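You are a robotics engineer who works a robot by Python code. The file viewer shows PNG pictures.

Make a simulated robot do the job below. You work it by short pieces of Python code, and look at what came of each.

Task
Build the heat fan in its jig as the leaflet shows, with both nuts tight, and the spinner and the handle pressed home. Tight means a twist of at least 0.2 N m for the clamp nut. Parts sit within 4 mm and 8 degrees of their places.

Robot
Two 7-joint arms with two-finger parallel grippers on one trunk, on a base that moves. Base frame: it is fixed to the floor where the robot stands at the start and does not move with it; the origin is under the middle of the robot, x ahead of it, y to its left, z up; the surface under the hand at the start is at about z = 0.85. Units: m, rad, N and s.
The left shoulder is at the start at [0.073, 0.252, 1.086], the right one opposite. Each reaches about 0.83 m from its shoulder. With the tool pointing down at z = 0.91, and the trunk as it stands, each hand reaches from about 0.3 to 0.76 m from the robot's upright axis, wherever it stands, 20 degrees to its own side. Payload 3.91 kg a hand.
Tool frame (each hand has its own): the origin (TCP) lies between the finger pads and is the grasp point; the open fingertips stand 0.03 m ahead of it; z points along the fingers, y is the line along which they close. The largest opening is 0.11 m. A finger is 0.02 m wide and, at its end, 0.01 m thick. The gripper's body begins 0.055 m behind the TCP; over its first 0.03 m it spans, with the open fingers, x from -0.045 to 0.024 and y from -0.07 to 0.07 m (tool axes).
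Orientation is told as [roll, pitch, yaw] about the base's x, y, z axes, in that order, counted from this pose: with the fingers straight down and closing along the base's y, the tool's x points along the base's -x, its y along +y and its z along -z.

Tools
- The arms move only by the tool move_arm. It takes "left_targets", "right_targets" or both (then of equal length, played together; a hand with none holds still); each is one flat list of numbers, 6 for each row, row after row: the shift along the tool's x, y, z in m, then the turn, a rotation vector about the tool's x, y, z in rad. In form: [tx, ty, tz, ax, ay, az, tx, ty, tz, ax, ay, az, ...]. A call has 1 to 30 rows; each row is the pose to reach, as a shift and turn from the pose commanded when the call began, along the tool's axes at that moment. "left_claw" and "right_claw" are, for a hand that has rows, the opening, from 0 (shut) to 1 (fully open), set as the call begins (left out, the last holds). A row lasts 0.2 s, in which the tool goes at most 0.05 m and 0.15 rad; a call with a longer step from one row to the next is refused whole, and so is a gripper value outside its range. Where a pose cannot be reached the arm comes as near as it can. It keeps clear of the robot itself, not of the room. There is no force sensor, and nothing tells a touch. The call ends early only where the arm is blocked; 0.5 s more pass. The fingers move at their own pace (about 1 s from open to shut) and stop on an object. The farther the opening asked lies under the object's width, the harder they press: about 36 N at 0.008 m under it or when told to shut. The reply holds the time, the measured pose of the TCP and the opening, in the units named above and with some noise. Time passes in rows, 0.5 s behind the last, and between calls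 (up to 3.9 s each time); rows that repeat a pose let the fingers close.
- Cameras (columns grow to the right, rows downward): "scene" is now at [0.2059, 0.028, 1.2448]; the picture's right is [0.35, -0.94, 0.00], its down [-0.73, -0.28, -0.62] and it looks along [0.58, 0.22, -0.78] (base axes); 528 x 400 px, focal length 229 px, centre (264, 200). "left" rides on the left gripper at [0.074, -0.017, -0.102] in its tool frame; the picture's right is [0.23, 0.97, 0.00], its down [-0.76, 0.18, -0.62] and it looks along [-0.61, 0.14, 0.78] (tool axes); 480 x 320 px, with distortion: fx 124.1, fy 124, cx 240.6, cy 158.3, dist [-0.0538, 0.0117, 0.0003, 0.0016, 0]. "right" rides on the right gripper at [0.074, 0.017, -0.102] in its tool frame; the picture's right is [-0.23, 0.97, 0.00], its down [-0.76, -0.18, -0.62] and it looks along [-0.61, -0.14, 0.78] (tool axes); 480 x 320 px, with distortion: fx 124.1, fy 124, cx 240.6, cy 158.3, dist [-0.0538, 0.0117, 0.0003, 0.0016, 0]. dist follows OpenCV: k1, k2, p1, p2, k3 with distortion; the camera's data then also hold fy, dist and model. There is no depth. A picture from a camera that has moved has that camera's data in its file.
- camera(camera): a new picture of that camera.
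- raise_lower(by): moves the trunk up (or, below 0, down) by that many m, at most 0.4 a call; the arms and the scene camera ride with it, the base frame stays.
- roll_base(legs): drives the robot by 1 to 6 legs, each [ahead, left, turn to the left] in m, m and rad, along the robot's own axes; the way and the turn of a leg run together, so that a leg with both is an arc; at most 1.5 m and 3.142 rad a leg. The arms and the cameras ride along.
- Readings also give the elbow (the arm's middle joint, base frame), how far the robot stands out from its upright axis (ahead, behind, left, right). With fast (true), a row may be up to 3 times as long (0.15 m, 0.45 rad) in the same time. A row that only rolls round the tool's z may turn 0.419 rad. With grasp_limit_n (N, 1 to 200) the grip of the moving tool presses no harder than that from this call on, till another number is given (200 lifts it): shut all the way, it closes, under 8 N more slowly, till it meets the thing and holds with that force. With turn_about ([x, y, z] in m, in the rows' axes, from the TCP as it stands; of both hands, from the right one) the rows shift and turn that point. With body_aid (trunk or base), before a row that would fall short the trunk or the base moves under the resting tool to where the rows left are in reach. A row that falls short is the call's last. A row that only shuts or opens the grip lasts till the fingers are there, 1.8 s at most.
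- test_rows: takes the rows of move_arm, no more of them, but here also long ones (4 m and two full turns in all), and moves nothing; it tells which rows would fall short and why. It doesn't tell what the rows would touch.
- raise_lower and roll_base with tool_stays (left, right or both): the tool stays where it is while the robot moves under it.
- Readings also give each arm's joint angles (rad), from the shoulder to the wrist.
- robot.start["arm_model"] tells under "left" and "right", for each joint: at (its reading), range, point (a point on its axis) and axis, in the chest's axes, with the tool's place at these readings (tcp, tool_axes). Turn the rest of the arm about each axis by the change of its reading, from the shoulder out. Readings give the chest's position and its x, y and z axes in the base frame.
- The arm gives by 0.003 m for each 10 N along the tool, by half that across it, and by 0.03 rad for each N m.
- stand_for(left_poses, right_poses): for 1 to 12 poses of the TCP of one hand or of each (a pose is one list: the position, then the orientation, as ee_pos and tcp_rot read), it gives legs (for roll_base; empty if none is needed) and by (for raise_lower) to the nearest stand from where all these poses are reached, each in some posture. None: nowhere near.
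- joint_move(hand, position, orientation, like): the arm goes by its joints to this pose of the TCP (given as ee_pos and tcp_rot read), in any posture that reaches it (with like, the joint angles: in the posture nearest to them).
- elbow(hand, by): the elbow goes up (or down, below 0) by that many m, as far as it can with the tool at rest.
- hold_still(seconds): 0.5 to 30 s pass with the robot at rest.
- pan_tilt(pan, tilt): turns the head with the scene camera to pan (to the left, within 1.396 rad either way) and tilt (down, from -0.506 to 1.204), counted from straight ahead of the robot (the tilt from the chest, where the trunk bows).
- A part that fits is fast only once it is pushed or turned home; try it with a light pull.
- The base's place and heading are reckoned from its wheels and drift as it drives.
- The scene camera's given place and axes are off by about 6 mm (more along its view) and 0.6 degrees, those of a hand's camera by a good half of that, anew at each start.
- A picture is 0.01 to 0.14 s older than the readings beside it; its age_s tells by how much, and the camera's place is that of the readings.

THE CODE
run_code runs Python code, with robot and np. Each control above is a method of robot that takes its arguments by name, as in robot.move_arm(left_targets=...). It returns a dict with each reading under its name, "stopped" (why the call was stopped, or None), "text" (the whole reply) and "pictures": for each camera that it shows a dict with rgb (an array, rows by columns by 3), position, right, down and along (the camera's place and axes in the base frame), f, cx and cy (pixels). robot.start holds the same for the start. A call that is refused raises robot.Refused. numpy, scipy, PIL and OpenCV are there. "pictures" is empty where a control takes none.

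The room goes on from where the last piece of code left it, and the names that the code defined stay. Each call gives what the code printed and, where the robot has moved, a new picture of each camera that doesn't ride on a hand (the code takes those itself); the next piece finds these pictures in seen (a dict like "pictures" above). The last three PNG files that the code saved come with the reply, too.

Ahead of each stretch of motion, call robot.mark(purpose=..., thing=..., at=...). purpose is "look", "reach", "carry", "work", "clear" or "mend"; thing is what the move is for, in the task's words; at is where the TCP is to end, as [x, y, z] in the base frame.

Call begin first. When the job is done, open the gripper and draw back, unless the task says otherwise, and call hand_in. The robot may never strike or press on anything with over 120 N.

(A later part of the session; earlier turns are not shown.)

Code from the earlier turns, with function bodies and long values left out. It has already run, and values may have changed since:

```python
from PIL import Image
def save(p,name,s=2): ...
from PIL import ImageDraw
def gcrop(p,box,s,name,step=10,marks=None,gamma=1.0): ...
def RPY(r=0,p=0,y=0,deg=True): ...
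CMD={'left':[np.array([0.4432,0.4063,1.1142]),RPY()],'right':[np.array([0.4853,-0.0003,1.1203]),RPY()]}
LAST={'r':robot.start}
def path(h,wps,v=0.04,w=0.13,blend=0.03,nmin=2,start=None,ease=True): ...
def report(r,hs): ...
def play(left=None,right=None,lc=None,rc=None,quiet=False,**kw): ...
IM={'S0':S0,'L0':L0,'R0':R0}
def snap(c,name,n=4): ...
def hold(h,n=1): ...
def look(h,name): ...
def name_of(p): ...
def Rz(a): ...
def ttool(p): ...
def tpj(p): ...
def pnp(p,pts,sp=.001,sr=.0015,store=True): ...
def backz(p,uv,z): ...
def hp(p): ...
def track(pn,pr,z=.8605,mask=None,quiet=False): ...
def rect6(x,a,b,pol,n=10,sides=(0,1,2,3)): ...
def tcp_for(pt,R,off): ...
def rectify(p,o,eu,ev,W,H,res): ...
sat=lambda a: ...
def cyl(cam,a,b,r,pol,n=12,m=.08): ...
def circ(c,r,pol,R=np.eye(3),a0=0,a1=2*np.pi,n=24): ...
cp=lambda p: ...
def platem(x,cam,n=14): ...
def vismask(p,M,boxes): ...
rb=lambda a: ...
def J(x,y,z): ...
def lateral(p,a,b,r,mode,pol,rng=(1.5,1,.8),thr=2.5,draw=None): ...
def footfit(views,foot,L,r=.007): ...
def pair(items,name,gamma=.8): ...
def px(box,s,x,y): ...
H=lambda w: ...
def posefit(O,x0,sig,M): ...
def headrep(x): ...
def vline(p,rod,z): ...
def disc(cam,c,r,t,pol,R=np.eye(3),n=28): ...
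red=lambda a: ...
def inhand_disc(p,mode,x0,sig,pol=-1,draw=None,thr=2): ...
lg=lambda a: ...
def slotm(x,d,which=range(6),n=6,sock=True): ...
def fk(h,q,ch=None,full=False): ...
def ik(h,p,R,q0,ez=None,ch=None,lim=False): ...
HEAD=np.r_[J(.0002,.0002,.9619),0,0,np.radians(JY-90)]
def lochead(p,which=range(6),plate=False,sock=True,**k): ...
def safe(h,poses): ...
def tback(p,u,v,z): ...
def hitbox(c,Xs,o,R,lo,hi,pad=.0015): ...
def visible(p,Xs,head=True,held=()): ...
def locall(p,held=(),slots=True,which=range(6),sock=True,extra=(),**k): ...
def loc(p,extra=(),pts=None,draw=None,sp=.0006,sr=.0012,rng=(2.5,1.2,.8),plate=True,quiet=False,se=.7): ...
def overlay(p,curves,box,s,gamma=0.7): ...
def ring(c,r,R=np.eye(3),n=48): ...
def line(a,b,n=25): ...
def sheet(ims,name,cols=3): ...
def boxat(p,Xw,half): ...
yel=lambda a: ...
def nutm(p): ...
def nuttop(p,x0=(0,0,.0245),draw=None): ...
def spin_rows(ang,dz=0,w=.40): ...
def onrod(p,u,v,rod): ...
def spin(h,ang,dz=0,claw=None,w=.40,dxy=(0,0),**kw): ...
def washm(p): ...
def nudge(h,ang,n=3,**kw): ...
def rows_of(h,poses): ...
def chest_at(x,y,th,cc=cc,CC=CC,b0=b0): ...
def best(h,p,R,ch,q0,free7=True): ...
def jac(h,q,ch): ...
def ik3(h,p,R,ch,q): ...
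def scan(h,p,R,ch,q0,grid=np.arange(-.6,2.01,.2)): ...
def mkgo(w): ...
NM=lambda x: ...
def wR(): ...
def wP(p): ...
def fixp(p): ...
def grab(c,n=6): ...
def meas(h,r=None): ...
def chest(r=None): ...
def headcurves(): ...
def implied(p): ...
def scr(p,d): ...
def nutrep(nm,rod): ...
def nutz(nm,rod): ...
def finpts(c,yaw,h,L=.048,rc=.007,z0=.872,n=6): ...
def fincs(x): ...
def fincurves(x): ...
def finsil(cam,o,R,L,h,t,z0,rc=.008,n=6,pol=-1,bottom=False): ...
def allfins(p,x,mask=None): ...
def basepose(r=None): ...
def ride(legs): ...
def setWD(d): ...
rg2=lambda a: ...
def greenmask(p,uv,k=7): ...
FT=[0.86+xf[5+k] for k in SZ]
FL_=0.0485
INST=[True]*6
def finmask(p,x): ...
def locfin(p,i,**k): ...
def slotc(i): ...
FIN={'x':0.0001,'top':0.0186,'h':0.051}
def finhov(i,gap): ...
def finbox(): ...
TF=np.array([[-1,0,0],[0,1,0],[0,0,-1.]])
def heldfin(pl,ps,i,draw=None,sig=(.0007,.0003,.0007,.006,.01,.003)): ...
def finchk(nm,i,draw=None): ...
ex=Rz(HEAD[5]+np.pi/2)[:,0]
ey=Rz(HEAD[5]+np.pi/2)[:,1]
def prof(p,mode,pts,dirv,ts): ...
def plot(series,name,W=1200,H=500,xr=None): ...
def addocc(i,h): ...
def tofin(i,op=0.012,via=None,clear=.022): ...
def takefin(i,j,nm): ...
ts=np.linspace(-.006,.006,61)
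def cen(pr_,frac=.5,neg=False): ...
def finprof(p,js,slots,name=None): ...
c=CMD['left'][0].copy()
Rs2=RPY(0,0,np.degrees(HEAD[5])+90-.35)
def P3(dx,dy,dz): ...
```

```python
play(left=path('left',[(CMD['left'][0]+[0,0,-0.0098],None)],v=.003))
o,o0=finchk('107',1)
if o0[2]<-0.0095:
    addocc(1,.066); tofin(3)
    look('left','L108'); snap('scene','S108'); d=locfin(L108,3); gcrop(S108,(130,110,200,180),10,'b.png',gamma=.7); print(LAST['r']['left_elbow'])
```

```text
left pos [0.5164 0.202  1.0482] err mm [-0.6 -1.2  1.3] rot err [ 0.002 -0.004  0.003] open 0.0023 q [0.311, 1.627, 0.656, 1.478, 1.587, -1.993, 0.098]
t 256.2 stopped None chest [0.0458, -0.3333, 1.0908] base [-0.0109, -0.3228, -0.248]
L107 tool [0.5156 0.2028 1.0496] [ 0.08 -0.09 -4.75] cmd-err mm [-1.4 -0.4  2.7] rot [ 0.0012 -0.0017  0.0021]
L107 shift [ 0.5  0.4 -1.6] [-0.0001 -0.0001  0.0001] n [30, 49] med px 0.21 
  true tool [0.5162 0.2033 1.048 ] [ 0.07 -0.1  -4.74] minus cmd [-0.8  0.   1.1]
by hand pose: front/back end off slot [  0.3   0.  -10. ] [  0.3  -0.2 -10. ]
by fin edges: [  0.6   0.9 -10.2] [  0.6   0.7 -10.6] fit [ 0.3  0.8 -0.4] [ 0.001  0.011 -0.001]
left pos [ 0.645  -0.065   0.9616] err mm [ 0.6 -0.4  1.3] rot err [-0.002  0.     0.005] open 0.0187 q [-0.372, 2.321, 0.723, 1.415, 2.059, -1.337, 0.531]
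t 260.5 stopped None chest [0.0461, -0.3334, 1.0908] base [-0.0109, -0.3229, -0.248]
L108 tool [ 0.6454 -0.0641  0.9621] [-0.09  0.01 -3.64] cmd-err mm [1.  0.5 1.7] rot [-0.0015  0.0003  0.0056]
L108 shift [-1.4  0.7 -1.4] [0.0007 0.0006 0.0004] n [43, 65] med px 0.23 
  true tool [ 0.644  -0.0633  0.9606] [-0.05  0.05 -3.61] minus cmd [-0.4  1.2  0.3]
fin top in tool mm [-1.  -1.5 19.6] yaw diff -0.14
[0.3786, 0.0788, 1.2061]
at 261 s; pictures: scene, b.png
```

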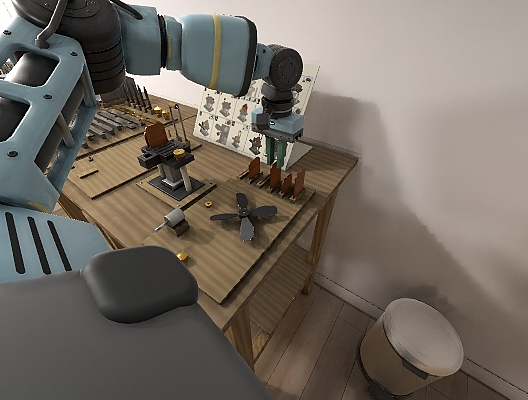

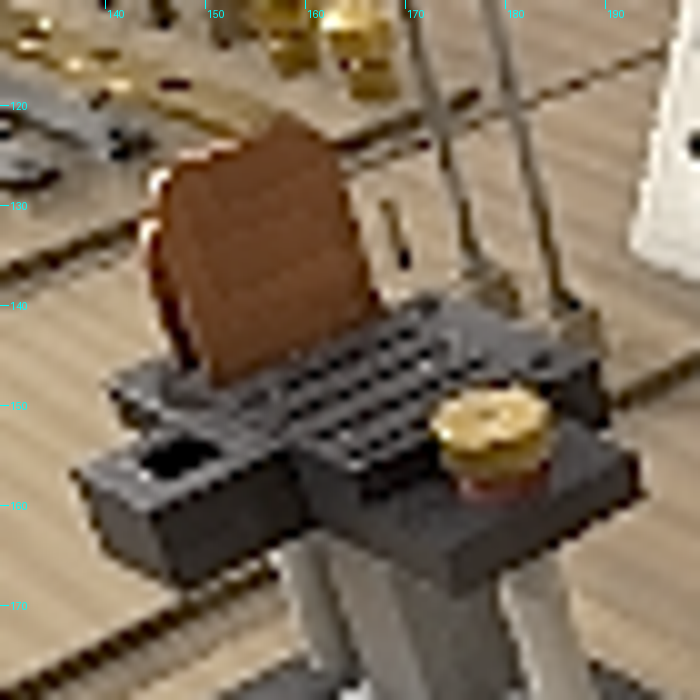

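```python
q0=np.array(LAST['r']['left_joint angles'])
for dz in (0.02,0.04,0.06): print(dz,np.round(ik('left',*CMD['left'],q0,ez=LAST['r']['left_elbow'][2]+dz)[0],2))
r=robot.elbow(hand='left',by=0.04); LAST['r']=r; report(r,['left']); print(r['left_elbow'])
Rs_=RPY(0,0,np.degrees(HEAD[5])+90-.25); AIM=np.array([0.0004,0.0004,0]); ERR=np.array([-0.0011,0.0003,-0.0007])
takefin(3,2,'109')
finchk('110',2); finprof(L110,[0,1,2],[3,4,5]); pair([(L110,(205,85,265,145),10),(S110,(130,105,190,165),10)],'b.png',gamma=.55)
```

```text
0.02 [-0.32  2.38  0.59  1.41  2.15 -1.27  0.48]
0.04 [-0.26  2.46  0.44  1.41  2.28 -1.19  0.42]
0.06 [-0.21  2.56  0.28  1.41  2.44 -1.11  0.33]
left pos [ 0.6428 -0.0633  0.9626] err mm [-1.6  1.3  2.3] rot err [-0.002  0.     0.005] open 0.0187 q [-0.269, 2.442, 0.461, 1.415, 2.258, -1.199, 0.438]
t 261.6 stopped None chest [0.0456, -0.3338, 1.0935] base [-0.0109, -0.3228, -0.248]
[0.3768, 0.0559, 1.2439]
left pos [ 0.6428 -0.0634  0.9627] err mm [-1.6  1.2  2.4] rot err [-0.002  0.     0.005] open 0.0021 q [-0.269, 2.442, 0.463, 1.415, 2.258, -1.201, 0.438]
t 262.6 stopped None chest [0.0455, -0.334, 1.0935] base [-0.0109, -0.3229, -0.248]
L109 tool [ 0.6447 -0.0641  0.9625] [-0.01  0.07 -3.63] cmd-err mm [0.3 0.4 2.2] rot [-0.0001  0.0012  0.0057]
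L109 shift [-0.8  1.3 -1.7] [-0.0001 -0.     -0.0001] n [44, 52] med px 0.19 
  true tool [ 0.6439 -0.0629  0.9608] [-0.01  0.07 -3.64] minus cmd [-0.5  1.7  0.5]
fin top in tool mm [-1.1 -1.9 19.8] yaw diff -0.12
left pos [0.5171 0.1893 1.0793] err mm [ 0.  -0.2  1.4] rot err [-0.002 -0.004  0.01 ] open 0.0024 q [0.632, 1.85, 0.154, 1.461, 1.833, -1.834, 0.106]
t 266.4 stopped None chest [0.0463, -0.3328, 1.092] base [-0.0108, -0.3229, -0.248]
L110 tool [0.5168 0.1899 1.0794] [-0.21 -0.07 -4.22] cmd-err mm [-0.2  0.4  1.5] rot [-0.0037 -0.0009  0.0096]
L110 shift [ 0.2 -0.2 -0.2] [-0.     -0.0001  0.0001] n [29, 40] med px 0.13 
  true tool [0.517  0.1897 1.0792] [-0.21 -0.08 -4.22] minus cmd [-0.1  0.2  1.3]
by hand pose: front/back end off slot [ 1.6 -0.1  5.8] [1.6 0.2 5.8]
by fin edges: [2.9 0.1 5.6] [2.9 0.3 5.4] fit [ 1.3  0.2 -0.3] [-0.004  0.004 -0.001]
L110 slots [(3, -0.13, -0.13), (4, 0.3, -0.13), (5, 0.0, 0.14)]
   fin at 0 [-0.68, -1.47]
   fin at 1 [-0.32, -0.88]
   fin at 2 [-0.29, -1.09]
at 266 s; pictures: scene, b.png
```

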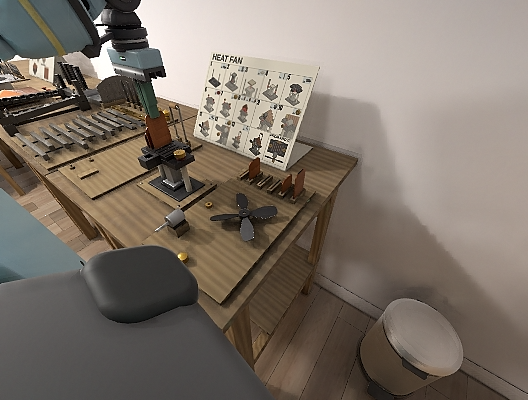

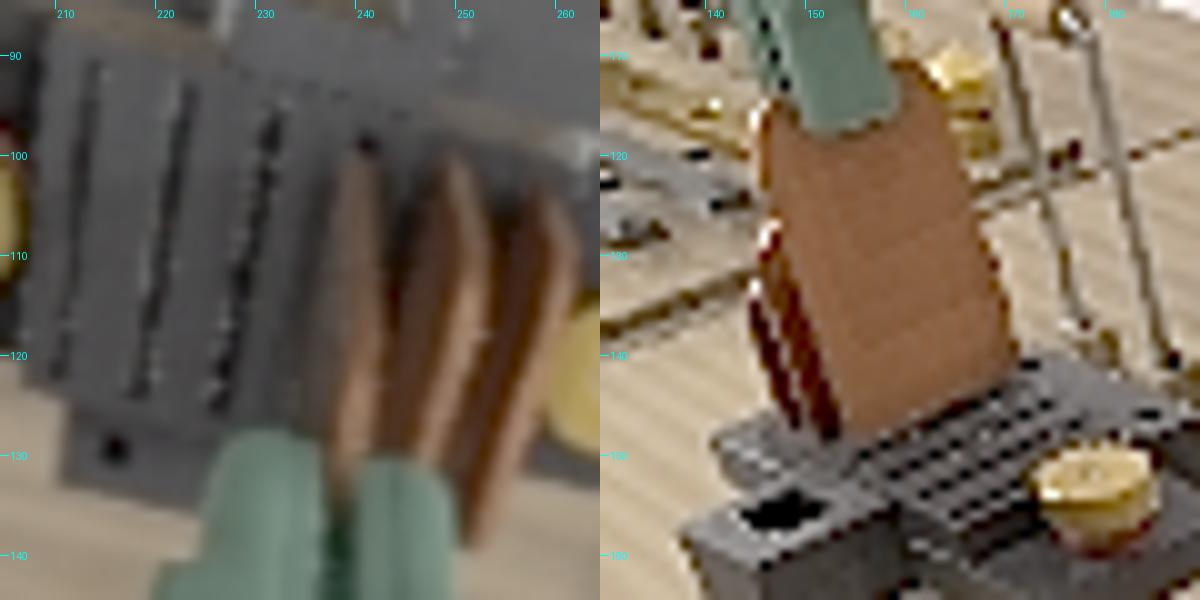

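```python
def finmove(o0,gap,yaw=0,v=.002,gain=1):
    global Rs2
    c=CMD['left'][0].copy(); d=(ex*(AIM[0]-o0[0])+ey*(AIM[1]-o0[1]))*gain; dz=gap-o0[2]
    Rs2=Rz(np.radians(yaw))@CMD['left'][1]
    play(left=path('left',[(c+d+[0,0,dz*.6],Rs2),(c+d+[0,0,dz],Rs2)],v=v))
o,o0=heldfin(L110,S110,2)
finmove(o0,0.0018,yaw=-.2)
o,o0=finchk('111',2); finprof(L111,[0,1,2],[3,4,5])
```

```text
by hand pose: front/back end off slot [ 1.6 -0.1  5.8] [1.6 0.2 5.8]
by fin edges: [2.9 0.1 5.6] [2.9 0.3 5.4] fit [ 1.3  0.2 -0.3] [-0.004  0.004 -0.001]
left pos [0.5151 0.1893 1.0729] err mm [-0.8 -0.6 -1. ] rot err [-0.001 -0.005  0.006] open 0.0024 q [0.674, 1.871, 0.072, 1.48, 1.857, -1.796, 0.096]
t 267.5 stopped None chest [0.046, -0.3342, 1.0936] base [-0.0109, -0.3229, -0.248]
L111 tool [0.5155 0.1892 1.0756] [-0.15 -0.03 -4.71] cmd-err mm [-0.5 -0.7  1.7] rot [-0.0027 -0.0004  0.0046]
L111 shift [-0.2  0.3 -1.2] [ 0.0001 -0.      0.0001] n [29, 38] med px 0.12 
  true tool [0.5153 0.1896 1.0745] [-0.14 -0.03 -4.7 ] minus cmd [-0.7 -0.4  0.5]
by hand pose: front/back end off slot [-0.2 -0.1  1. ] [-0.2 -0.2  1.1]
by fin edges: [0.9 0.2 1.6] [ 0.9 -0.   1.2] fit [1.1 0.2 0.4] [-0.004  0.008 -0.001]
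L111 slots [(3, -0.2, -0.05), (4, 0.27, -0.17), (5, 0.64, 0.13)]
   fin at 0 [-0.96, -1.76]
   fin at 1 [-0.48, -0.9]
   fin at 2 [-0.69, -0.82]
at 268 s; pictures: scene
```

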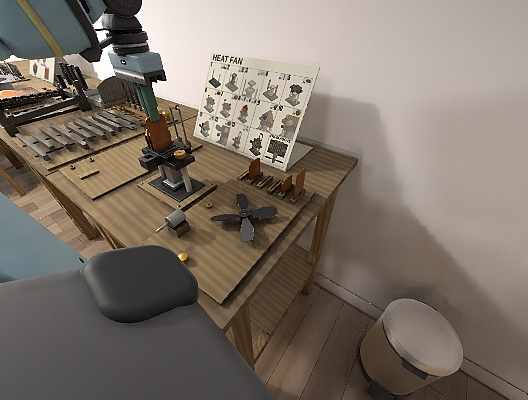

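```python
def finenter(o0,sgn=None,pre=1.0):
    global c
    c=CMD['left'][0].copy(); R_=CMD['left'][1]; dx=(AIM[0]-o0[0])*1e3; dy=(AIM[1]-o0[1])*1e3; z=-max(o0[2]*1e3-.3,0)
    s=sgn or (1 if dy>0 else -1)
    P=lambda x,y,zz:(c+ex*x*1e-3+ey*y*1e-3+[0,0,zz*1e-3],R_)
    play(left=[P(dx,dy-s*.3,z*.6),P(dx,dy-s*.2,z-pre*.6),P(dx,dy+s*.1,z-pre),P(dx,dy+s*.4,z-pre),P(dx,dy+s*.7,z-pre-.2),P(dx,dy+s*.5,z-pre-.9),P(dx,dy+s*.1,z-pre-1.7)])
finenter(o0)
o,o0=finchk('112',2); finprof(L112,[0,1,2],[3,4,5])
```

```text
left pos [0.5161 0.1904 1.0752] err mm [-0.5 -0.1  4.7] rot err [-0.002 -0.003  0.006] open 0.0024 q [0.661, 1.873, 0.077, 1.47, 1.861, -1.794, 0.089]
t 269.0 stopped None chest [0.0456, -0.3345, 1.0936] base [-0.0108, -0.3228, -0.248]
L112 tool [0.5151 0.1898 1.0748] [-0.23  0.05 -4.72] cmd-err mm [-1.5 -0.7  4.3] rot [-0.004   0.0012  0.0043]
L112 shift [0.6 0.5 0.3] [ 0.0001 -0.0001  0.0001] n [31, 38] med px 0.12 
  true tool [0.5157 0.1903 1.0751] [-0.23  0.04 -4.72] minus cmd [-0.9 -0.2  4.6]
by hand pose: front/back end off slot [0.  0.6 1.7] [0.  0.4 1.7]
by fin edges: [1.1 0.8 1.6] [1.1 0.6 1.4] fit [ 1.   0.2 -0.2] [ 0.     0.003 -0.001]
L112 slots [(3, -0.13, -0.1), (4, 0.15, -0.01), (5, 0.31, 0.49)]
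   fin at 0 [-0.71, -1.68]
   fin at 1 [-0.64, -0.92]
   fin at 2 [-0.52, -0.54]
at 269 s; pictures: scene
```

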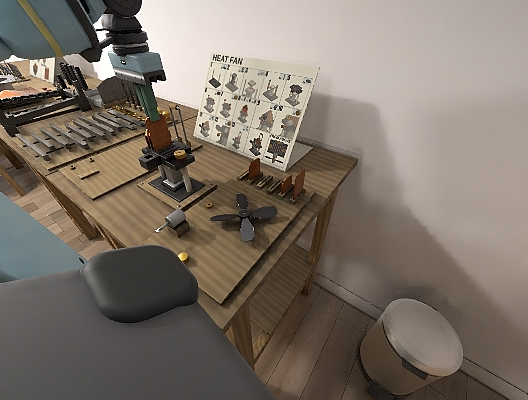

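```python
def topview(p,j,z=0,half=(.036,.030),res=.0001):
    s=slotc(j)+[0,0,z]; W,H=2*half[1],2*half[0]
    a=rectify(p,s+ex*half[0]+ey*half[1],-ey,-ex,W,H,res); im=Image.fromarray((255*(a/255.)**.5).astype(np.uint8)); d=ImageDraw.Draw(im)
    for k in range(6):
        yy=(half[1]-(j-k)*.014)/res
        for xx in (.025,-.025): v=(half[0]-xx)/res; d.line([yy,v+np.sign(-xx)*8,yy,v+np.sign(-xx)*40],fill=(0,255,255)); d.line([yy-40,v,yy-25,v],fill=(0,255,255)); d.line([yy+25,v,yy+40,v],fill=(0,255,255))
    d.text((4,4),name_of(p),fill=(255,255,0)); return im
sheet([topview(p,j,half=(.036,.02)) for p,j in ((L97,0),(L98,0),(L105,1),(L106,1),(L110,2),(L111,2),(L112,2))],'a.png',4)
```

```text
at 269 s; pictures: a.png
```

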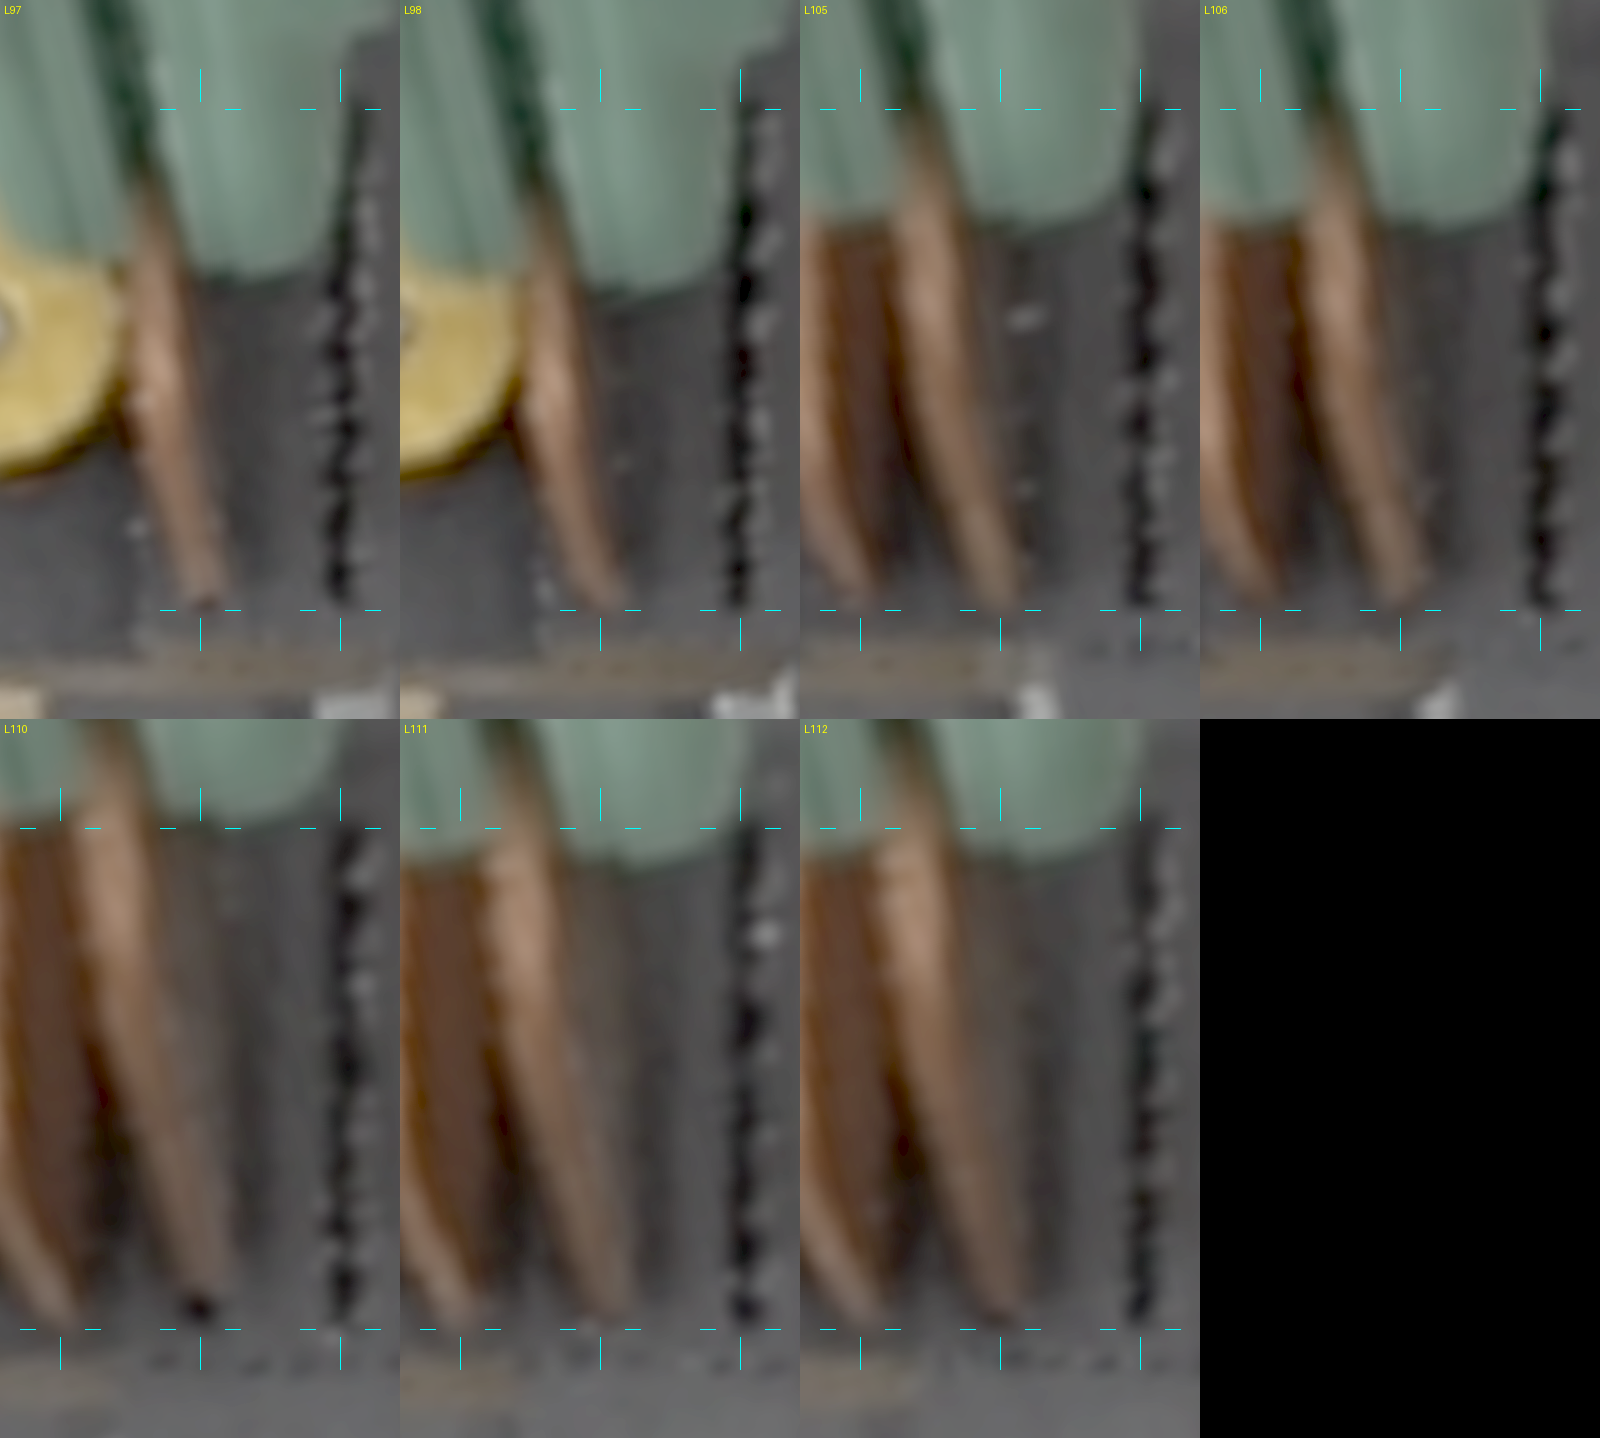

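```python
FHT=[.0667,.0667,.051,.0824,.051,.0824]; FIN['h']=.0824
def cornerpose(j,dx,dy,dz,th,err,yaw=-.25):
    """commanded pose that puts the fin's front bottom corner dx,dy,dz (mm) off its place at the slot's rim"""
    R=Rz(HEAD[5]+np.pi/2+np.radians(yaw))@RPY(0,-th,0)
    pt=slotc(j)+ex*(-FL_/2+AIM[0]+dx*1e-3)+ey*(AIM[1]+dy*1e-3)+[0,0,dz*1e-3]
    return (pt-R@[FIN['x']+FL_/2,-.00035,FIN['top']+FIN['h']]-err,R)
def cornerat(p,j):
    a,b=ttool(p); q=a+b@[FIN['x']+FL_/2,-.00035,FIN['top']+FIN['h']]-(slotc(j)+ex*(-FL_/2+AIM[0])+ey*AIM[1]); return np.round(np.array([q@ex,q@ey,q[2]])*1e3,1)
def cornercmd(j):
    a,b=CMD['left']; q=a+b@[FIN['x']+FL_/2,-.00035,FIN['top']+FIN['h']]-(slotc(j)+ex*(-FL_/2+AIM[0])+ey*AIM[1]); return np.round(np.array([q@ex,q@ey,q[2]])*1e3,1)
def cchk(nm,j):
    p=look('left','L'+nm); locall(p,held=finbox(),sp=.001,sock=False); t=cornerat(p,j); print('corner true',t,'cmd',cornercmd(j)); return t
print(cornerat(L111,2),cornerat(L112,2),cornercmd(2))
E=np.array([-.0006,-.0001,-.0003])
seq=[(0.5,0,.8,0),(1.3,-.6,1.2,1.5),(2,-.9,.6,3),(2,-.9,-.8,3),(2,-.4,-1.2,3),(2,.1,-1.2,3),(2,.6,-1.2,3),(2,1.1,-1.2,3),(2,.6,-1.6,3),(2,.1,-1.9,3)]
play(left=[cornerpose(2,*s,E,yaw=-.3) for s in seq])
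cchk('113',2); sheet([topview(L113,2,half=(.036,.02))],'a.png')
```

```text
[-0.6 -0.5 -0.4] [-0.4  0.2  0.3] [ 0.6  1.  -4.3]
left pos [0.5124 0.1899 1.0749] err mm [-0.8 -0.3  0.6] rot err [-0.008  0.002  0.002] open 0.0024 q [0.791, 1.897, -0.059, 1.515, 1.885, -1.731, 0.091]
t 271.2 stopped None chest [0.0466, -0.334, 1.0931] base [-0.0109, -0.3229, -0.248]
L113 tool [0.5129 0.19   1.0746] [-0.42 -2.83 -4.67] cmd-err mm [-0.3 -0.2  0.3] rot [-0.007   0.0036  0.0022]
L113 shift [-1.   0.8  0.3] [0.0002 0.0004 0.0001] n [30, 40] med px 0.09 
  true tool [0.5119 0.1908 1.0748] [-0.41 -2.8  -4.66] minus cmd [-1.3  0.6  0.5]
corner true [ 0.9 -0.  -1. ] cmd [ 2.6  0.2 -1.6]
at 271 s; pictures: scene, a.png
```

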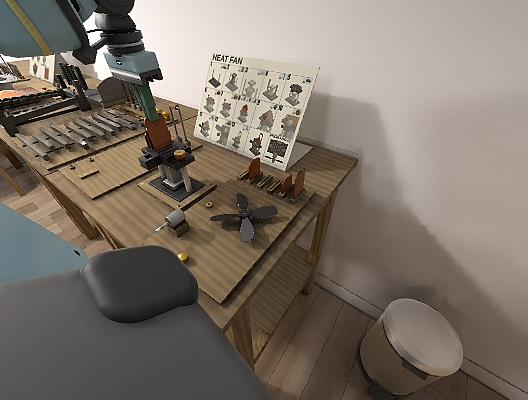

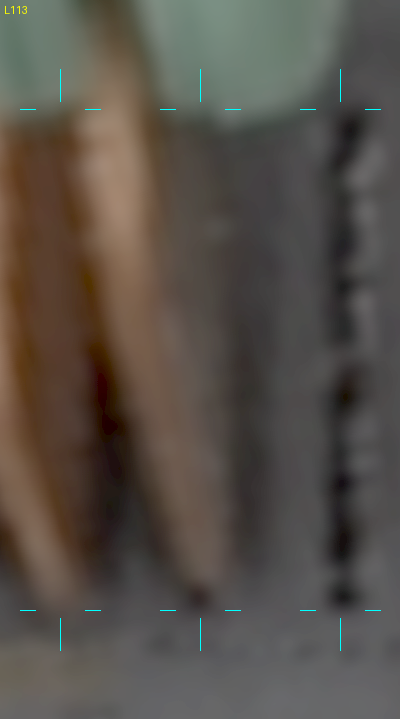

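```python
E=np.array([-.0010,-.0001,0])
seq=[(1,0,-2.3,2.7),(0,-.1,-2.3,2.0),(-.8,-.1,-2.2,1.0),(-.8,-.1,-2.4,0.2),(-.4,0,-3,0),(0,0,-3.6,0)]
play(left=[cornerpose(2,*s,E,yaw=-.2) for s in seq])
cchk('114',2)
```

```text
left pos [0.5156 0.1899 1.0752] err mm [-1.4  0.1  4. ] rot err [-0.002 -0.001  0.007] open 0.0024 q [0.674, 1.927, 0.007, 1.473, 1.915, -1.74, 0.08]
t 272.7 stopped None chest [0.0464, -0.3343, 1.0932] base [-0.0109, -0.3229, -0.248]
L114 tool [0.5148 0.1887 1.0767] [-0.13 -0.08 -4.24] cmd-err mm [-2.2 -1.1  5.5] rot [-0.0024 -0.0012  0.0084]
L114 shift [ 0.5  1.1 -1.2] [ 0.     -0.      0.0002] n [31, 39] med px 0.16 
  true tool [0.5152 0.1898 1.0755] [-0.13 -0.08 -4.23] minus cmd [-1.7 -0.   4.3]
corner true [-0.6 -0.4  0.6] cmd [ 1.   0.2 -3.6]
at 273 s; pictures: scene
```

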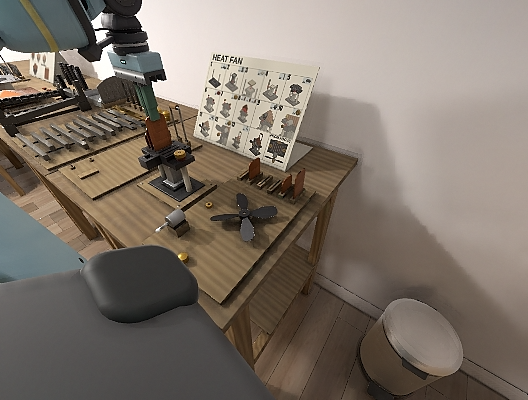

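```python
snap('scene','S114',8); locall(S114,held=finbox())
def outline(o,R,h,L=FL_,y=-.0015):
    Q=[o+R@[-L/2,y,h-.008],o+R@[-L/2,y,0],o+R@[L/2,y,0],o+R@[L/2,y,h-.008]]
    return np.vstack([line(Q[k],Q[k+1],14) for k in range(3)]+[line(o+R@[-L/2+.008,y,h],o+R@[L/2-.008,y,h],8)])
def finover(ps,pl,name,s=16,seated=()):
    a,b=ttool(pl); o0=a+b@[FIN['x'],-.00035,FIN['top']+FIN['h']]; Rj_=Rz(HEAD[5]+np.pi/2)
    cv=[outline(o0,b@TF,FIN['h'])]+[outline(slotc(j)-[0,0,.011],Rj_,h) for j,h in seated]
    box=(136,104,182,156)
    sheet([overlay(ps,[],box,s,.8),overlay(ps,cv,box,s,.8)],name)
finover(S114,L114,'a.png',seated=[(0,.051),(1,.0667)])
sheet([topview(p,2,half=(.036,.02)) for p in (L111,L112,L113,L114)],'b.png',4)
finprof(L114,[0,1,2],[3,4,5])
print([(nm,np.round(tback(IM[nm],*(0,0),0)[0],1)) for nm in ()])
pair([(p,(225,90,255,140),12) for p in (L109,L110,L112,L114)],'c.png',gamma=.55)
```

```text
S114 shift [0.  0.1 0.1] [ 0.0004 -0.0002  0.0001] n [66, 60] med px 0.13 
L114 slots [(3, -0.23, -0.08), (4, 0.2, -0.35), (5, 0.58, -0.35)]
   fin at 0 [-0.8, -1.61]
   fin at 1 [-0.41, -0.79]
   fin at 2 [-0.89, -0.87]
[]
at 273 s; pictures: a.png, b.png, c.png
```

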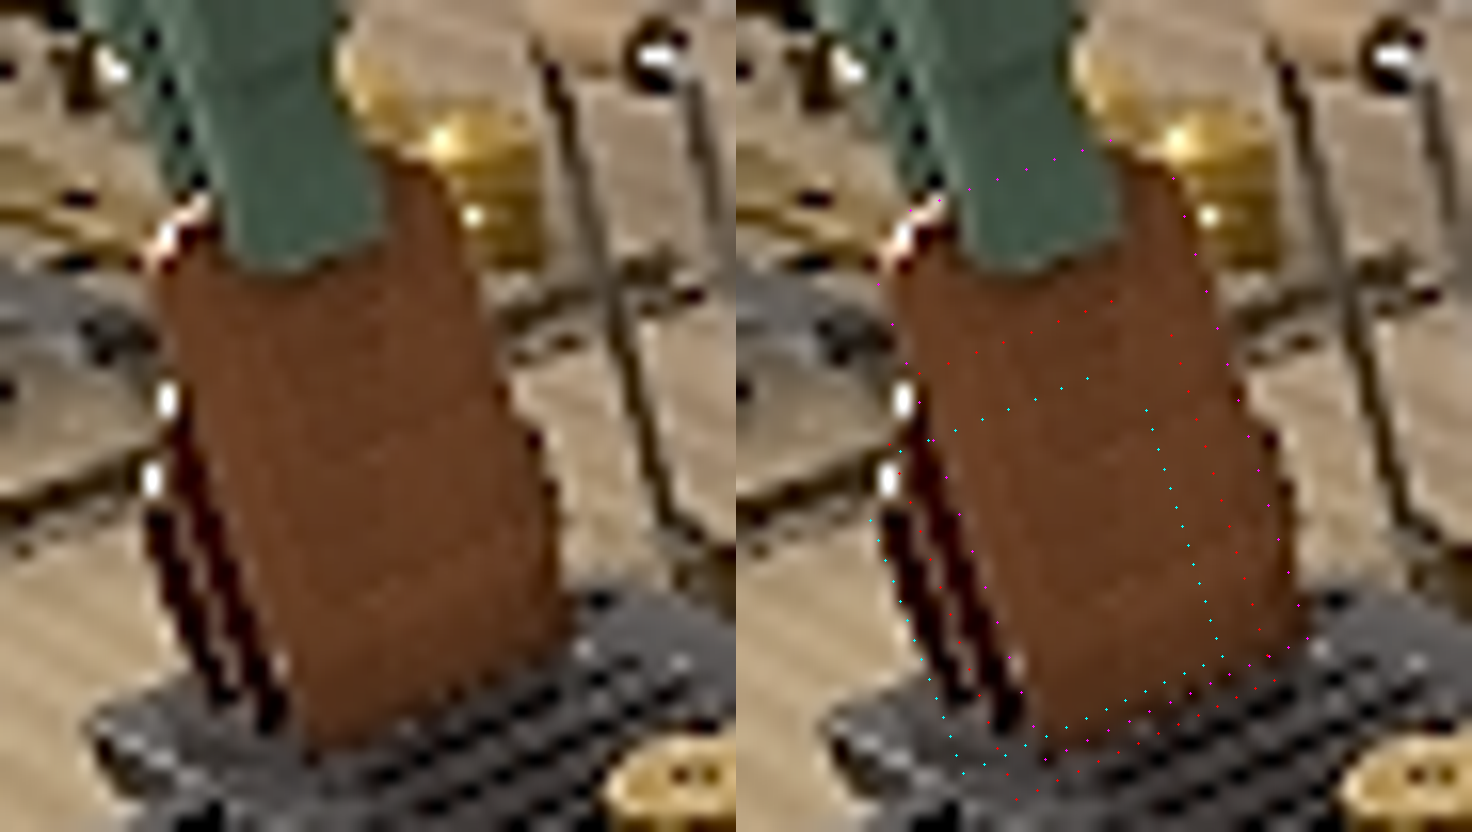

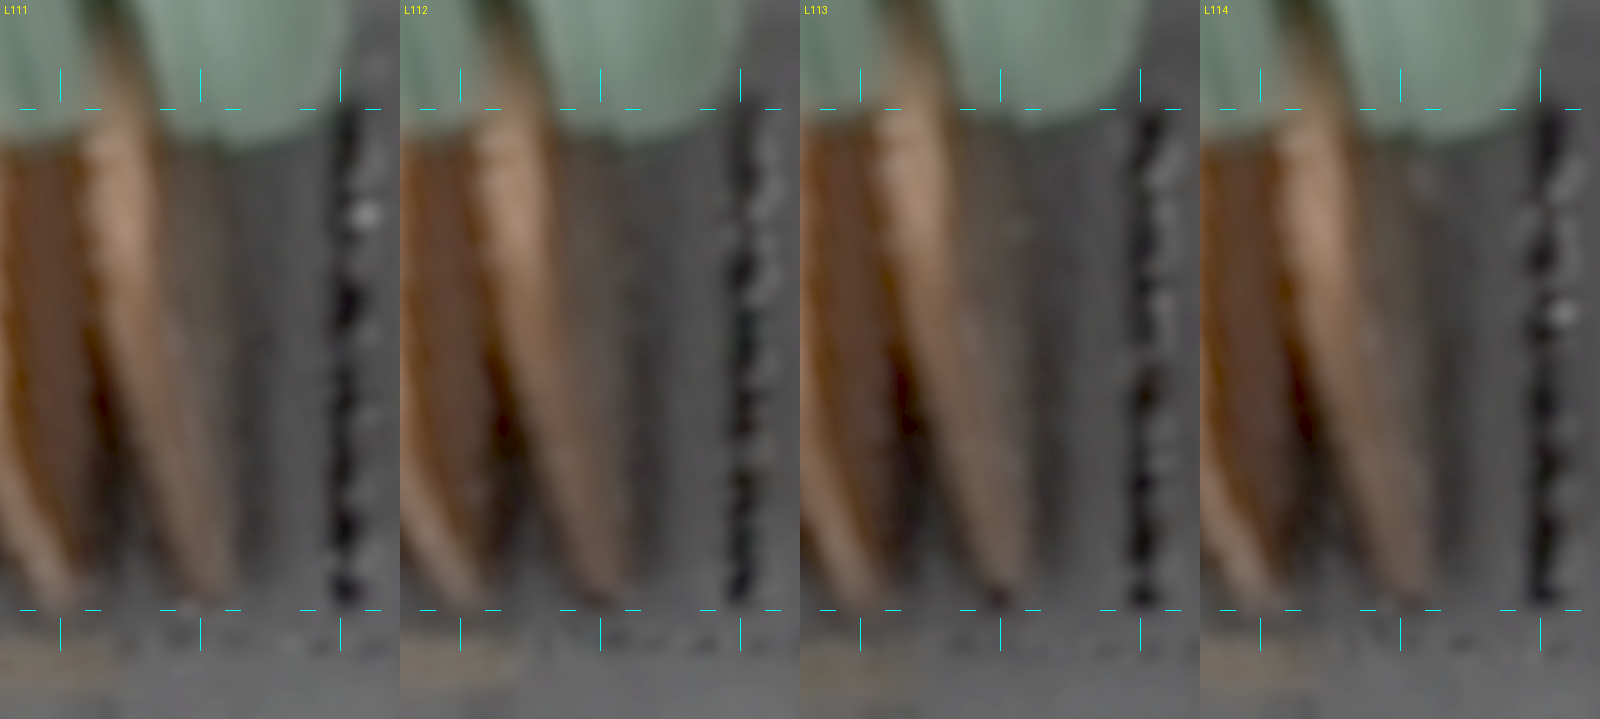

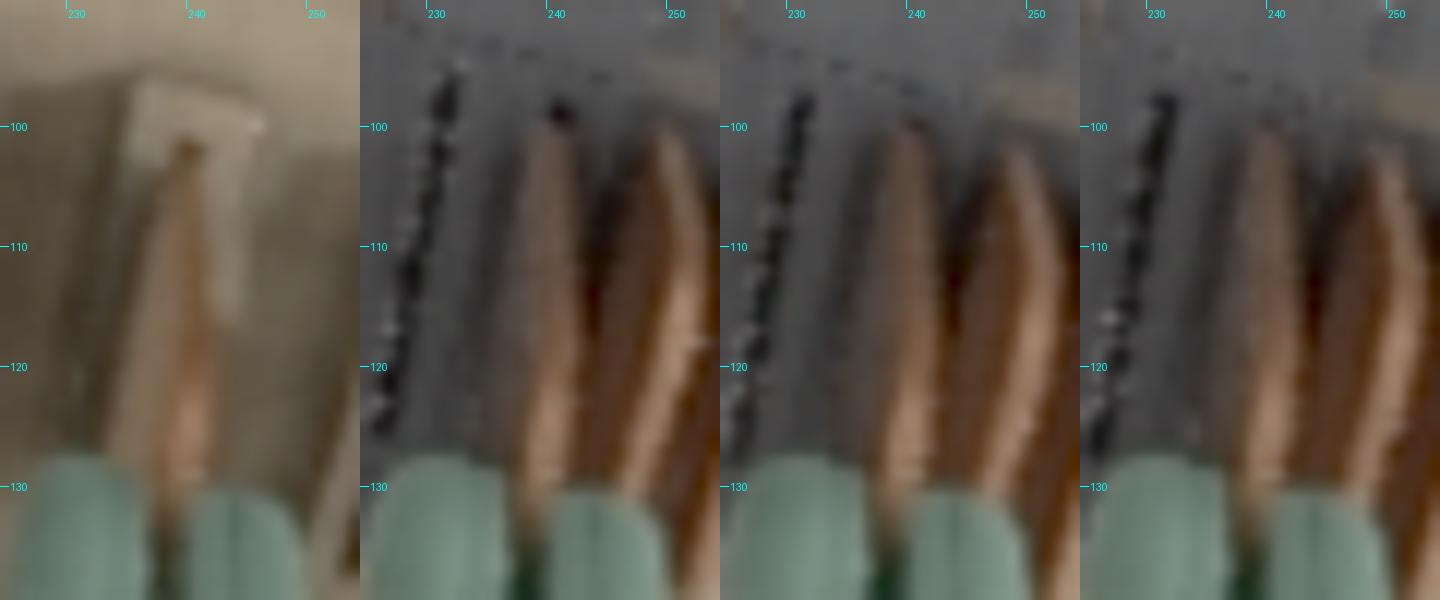

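```python
E=np.array([-.0013,0.0,0])
seq=[(0.3,0,.9,.8),(1.6,-.5,1.2,2.6),(2.2,-.7,.5,4),(2.2,-.6,-1.,4),(2.2,-.1,-1.3,4),(2.2,.4,-1.3,4),(2.2,.9,-1.3,4),(2,.5,-1.9,4),(.7,.3,-2.1,4),(-.8,.2,-2.1,4),(-2,.2,-2.1,4)]
play(left=[cornerpose(2,*s,E,yaw=-.35) for s in seq])
cchk('115',2); sheet([topview(L115,2,half=(.036,.02))],'a.png'); finprof(L115,[1,2],[3,4,5])
```

```text
left pos [0.5077 0.1913 1.0749] err mm [-0.4  0.7  0.8] rot err [-0.003  0.001  0.004] open 0.0024 q [0.876, 1.88, -0.115, 1.548, 1.861, -1.731, 0.105]
t 275.2 stopped None chest [0.0469, -0.3337, 1.0931] base [-0.0108, -0.3229, -0.248]
L115 tool [0.5087 0.19   1.0743] [-0.2  -3.94 -4.61] cmd-err mm [ 0.6 -0.6  0.2] rot [-0.0034  0.0014  0.0044]
L115 shift [-1.   1.   0.4] [0.0004 0.0001 0.0001] n [33, 39] med px 0.14 
  true tool [0.5077 0.1911 1.0746] [-0.18 -3.93 -4.61] minus cmd [-0.4  0.4  0.5]
corner true [-1.3  0.3 -1.5] cmd [-0.7  0.3 -2.1]
L115 slots [(3, -0.22, -0.2), (4, 0.16, -0.17), (5, 0.64, 0.55)]
   fin at 1 [-0.62, -0.95]
   fin at 2 [0.15, 0.38]
at 275 s; pictures: scene, a.png
```

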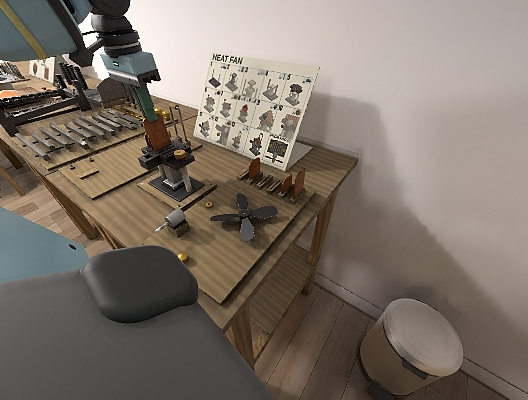

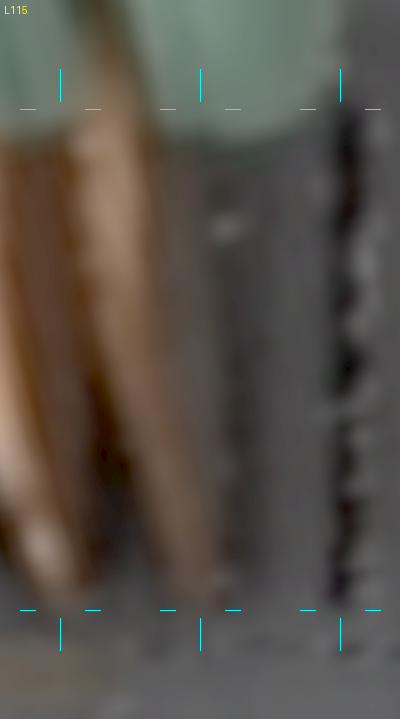

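```python
seq=[(-2,.2,-2.3,3),(-2,.2,-2.5,2),(-2,.2,-2.7,1),(-1.8,.2,-3.0,0),(-1.0,.2,-4.2,0)]
play(left=[cornerpose(2,*s,E,yaw=-.3) for s in seq])
t=cchk('116',2)
```

```text
left pos [0.516  0.1899 1.0702] err mm [-0.3 -0.1 -0.4] rot err [-0.004 -0.006  0.   ] open 0.0024 q [0.686, 1.911, 0.003, 1.482, 1.901, -1.744, 0.079]
t 276.6 stopped None chest [0.0467, -0.3337, 1.0931] base [-0.0109, -0.3229, -0.248]
L116 tool [0.5155 0.1896 1.0709] [-0.37 -0.21 -4.72] cmd-err mm [-0.8 -0.4  0.3] rot [-0.0068 -0.0031  0.0018]
L116 shift [-0.1  0.5 -0.1] [ 0.0004  0.0001 -0.    ] n [30, 34] med px 0.15 
  true tool [0.5154 0.1901 1.0708] [-0.35 -0.21 -4.72] minus cmd [-0.9  0.2  0.2]
corner true [-0.3 -0.3 -4.1] cmd [ 0.3  0.3 -4.2]
at 277 s; pictures: scene
```

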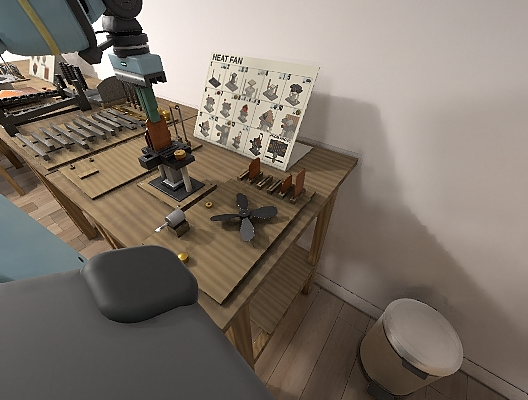

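```python
play(left=path('left',[cornerpose(2,-.6,0,-12.0,0,E,yaw=-.3)],v=.003))
t=cchk('117',2)
if t[2]<-9.8:
    addocc(2,.0824); tofin(4)
    look('left','L118'); snap('scene','S118'); d=locfin(L118,4); gcrop(S118,(130,110,200,180),10,'b.png',gamma=.7); save(L118,'a.png',2)
```

```text
left pos [0.5165 0.1898 1.0626] err mm [-0.2  0.1 -0.2] rot err [-0.004 -0.006  0.002] open 0.0024 q [0.696, 1.897, -0.012, 1.491, 1.89, -1.737, 0.082]
t 277.8 stopped None chest [0.0467, -0.3338, 1.0931] base [-0.0109, -0.3229, -0.248]
L117 tool [0.5158 0.1903 1.0648] [-0.34 -0.17 -4.79] cmd-err mm [-0.9  0.6  2. ] rot [-0.0062 -0.0024  0.0005]
L117 shift [-0.   0.1 -1.1] [0.0002 0.0001 0.0001] n [29, 36] med px 0.12 
  true tool [0.5158 0.1905 1.0637] [-0.33 -0.16 -4.79] minus cmd [-0.9  0.8  0.9]
corner true [  0.    0.2 -11.2] cmd [  0.7   0.1 -12. ]
left pos [ 0.6433 -0.0984  0.9304] err mm [1.2 1.  0.4] rot err [-0.002 -0.002  0.006] open 0.0184 q [-0.417, 2.409, 0.66, 1.44, 2.107, -1.211, 0.579]
t 282.7 stopped None chest [0.0471, -0.3338, 1.0935] base [-0.0109, -0.3229, -0.248]
L118 tool [ 0.6441 -0.0994  0.9315] [-0.02 -0.07 -3.68] cmd-err mm [ 2.  -0.   1.5] rot [-0.0005 -0.0012  0.0049]
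L118 shift [-0.7  1.7 -2.1] [0.0001 0.0002 0.    ] n [23, 40] med px 0.18 
  true tool [ 0.6433 -0.0977  0.9294] [-0.02 -0.06 -3.67] minus cmd [ 1.3  1.7 -0.6]
fin top in tool mm [ 0.6 -2.  18.7] yaw diff -0.08
at 283 s; pictures: scene, b.png, a.png
```

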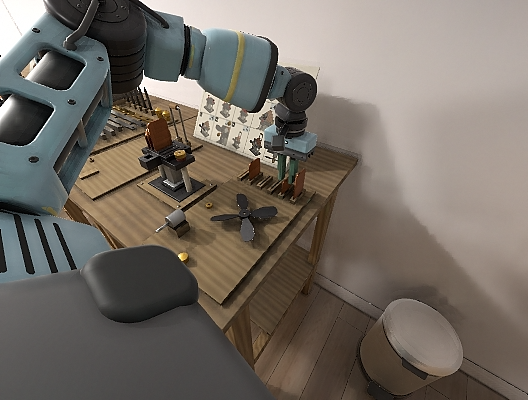

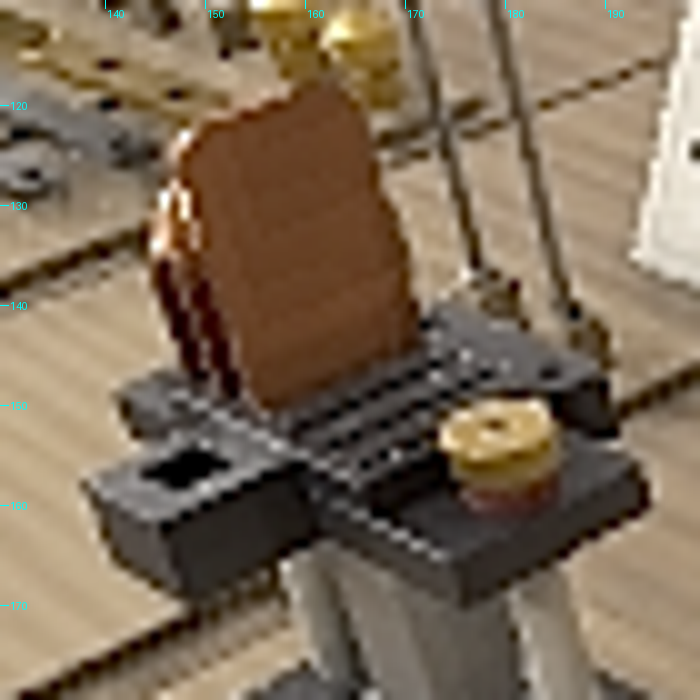

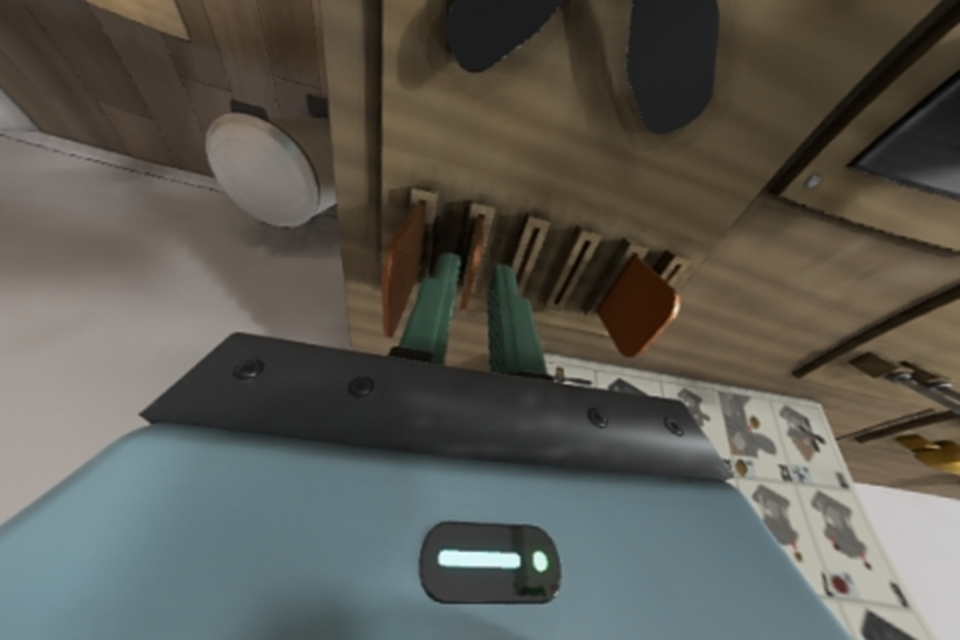

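```python
AIM=np.array([0.0002,0.0004,0])
def takefin(i,j,nm):
    play(left=hold('left'),lc=0); p=look('left','L'+nm); d=locfin(p,i); FIN.update(x=d[0],top=d[2],h=FHT[i]); INST[i]=False
    c=CMD['left'][0].copy(); s=slotc(j); hv,Rt=cornerpose(j,2.2,-.7,4.5,4,E,yaw=-.35)
    hb=FIN['top']+FIN['h']
    robot.mark(purpose='carry',thing='fin',at=[float(s[0]),float(s[1]),float(s[2]-.011+hb)])
    up=path('left',[(c+[0,0,0.018],None)],v=.01,ease=False)
    ztop=max([FT[k] for k in range(6) if INST[k] and k<i]+[.90]); zc=max(ztop+.012+hb,c[2]+.04)
    last=(j==3)
    wp=[(np.r_[c[:2],zc],None)]
    if not last: wp+=[(np.r_[0.595,(c[1]+hv[1])/2-.01,max(zc,(1.0 if j==5 else 1.025)+hb)],None),(hv+[0.003,-0.003 if j==5 else 0,0.018 if j==5 else .045],Rt),(hv,Rt)]
    else: wp+=[(np.r_[0.61,0.09,1.0+hb],None),(hv+ex*.075+[0,0,.024],Rt),(hv+ex*.045+[0,0,.022],Rt),(hv+[0,0,.014],Rt),(hv,Rt)]
    carry=path('left',wp,v=.03,blend=.02,start=up[-1]); safe('left',up+carry)
    r=play(left=up,quiet=True); assert r['left_opening']>.0015,'fin lost'
    play(left=carry)
def corner_in(j,Ec):
    seq=[(2.2,-.7,1.5,4),(2.2,-.7,.2,4),(2.2,-.6,-1.,4),(2.2,-.1,-1.3,4),(2.2,.4,-1.3,4),(2.2,.9,-1.3,4),(2,.5,-1.9,4),(.7,.3,-2.1,4),(-.8,.2,-2.1,4),(-2,.2,-2.1,4)]
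    play(left=[cornerpose(j,*s,Ec,yaw=-.35) for s in seq])
def upright(j,Ec):
    seq=[(-2,.2,-2.3,3),(-2,.2,-2.5,2),(-2,.2,-2.7,1),(-1.8,.2,-3.0,0),(-1.0,.2,-4.2,0)]
    play(left=[cornerpose(j,*s,Ec,yaw=-.3) for s in seq])
takefin(4,5,'119'); t=cchk('120',5); pair([(L120,(205,70,295,160),10)],'b.png',gamma=.55)
```

```text
left pos [ 0.6432 -0.0988  0.9302] err mm [1.1 0.6 0.2] rot err [-0.003 -0.002  0.004] open 0.0021 q [-0.417, 2.409, 0.66, 1.442, 2.107, -1.21, 0.581]
t 283.4 stopped None chest [0.0471, -0.3339, 1.0935] base [-0.0109, -0.3229, -0.248]
L119 tool [ 0.6441 -0.0998  0.9313] [-0.07 -0.08 -3.7 ] cmd-err mm [ 2.  -0.4  1.3] rot [-0.0013 -0.0014  0.0046]
L119 shift [-0.8  1.7 -2. ] [-0.      0.0001  0.0003] n [22, 29] med px 0.20 
  true tool [ 0.6432 -0.0981  0.9293] [-0.07 -0.08 -3.68] minus cmd [ 1.2  1.3 -0.8]
fin top in tool mm [ 0.6 -1.6 18.5] yaw diff -0.08
left pos [0.5122 0.1452 1.0483] err mm [-0.5 -2.1  0.1] rot err [-0.004  0.002  0.01 ] open 0.0022 q [0.522, 1.597, 0.464, 1.689, 1.639, -1.943, 0.307]
t 287.4 stopped None chest [0.0471, -0.3337, 1.0935] base [-0.0108, -0.3229, -0.248]
L120 tool [0.5121 0.1455 1.0493] [-0.4  -3.89 -4.23] cmd-err mm [-0.5 -1.8  1.1] rot [-0.0068  0.0024  0.0107]
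L120 shift [-0.2  1.3 -0.4] [ 0.0005 -0.0001  0.0002] n [30, 24] med px 0.10 
  true tool [0.5119 0.1469 1.0489] [-0.37 -3.9  -4.22] minus cmd [-0.8 -0.4  0.7]
corner true [ 2.6 -1.7  5.3] cmd [ 3.5 -0.6  4.5]
at 287 s; pictures: scene, b.png
```

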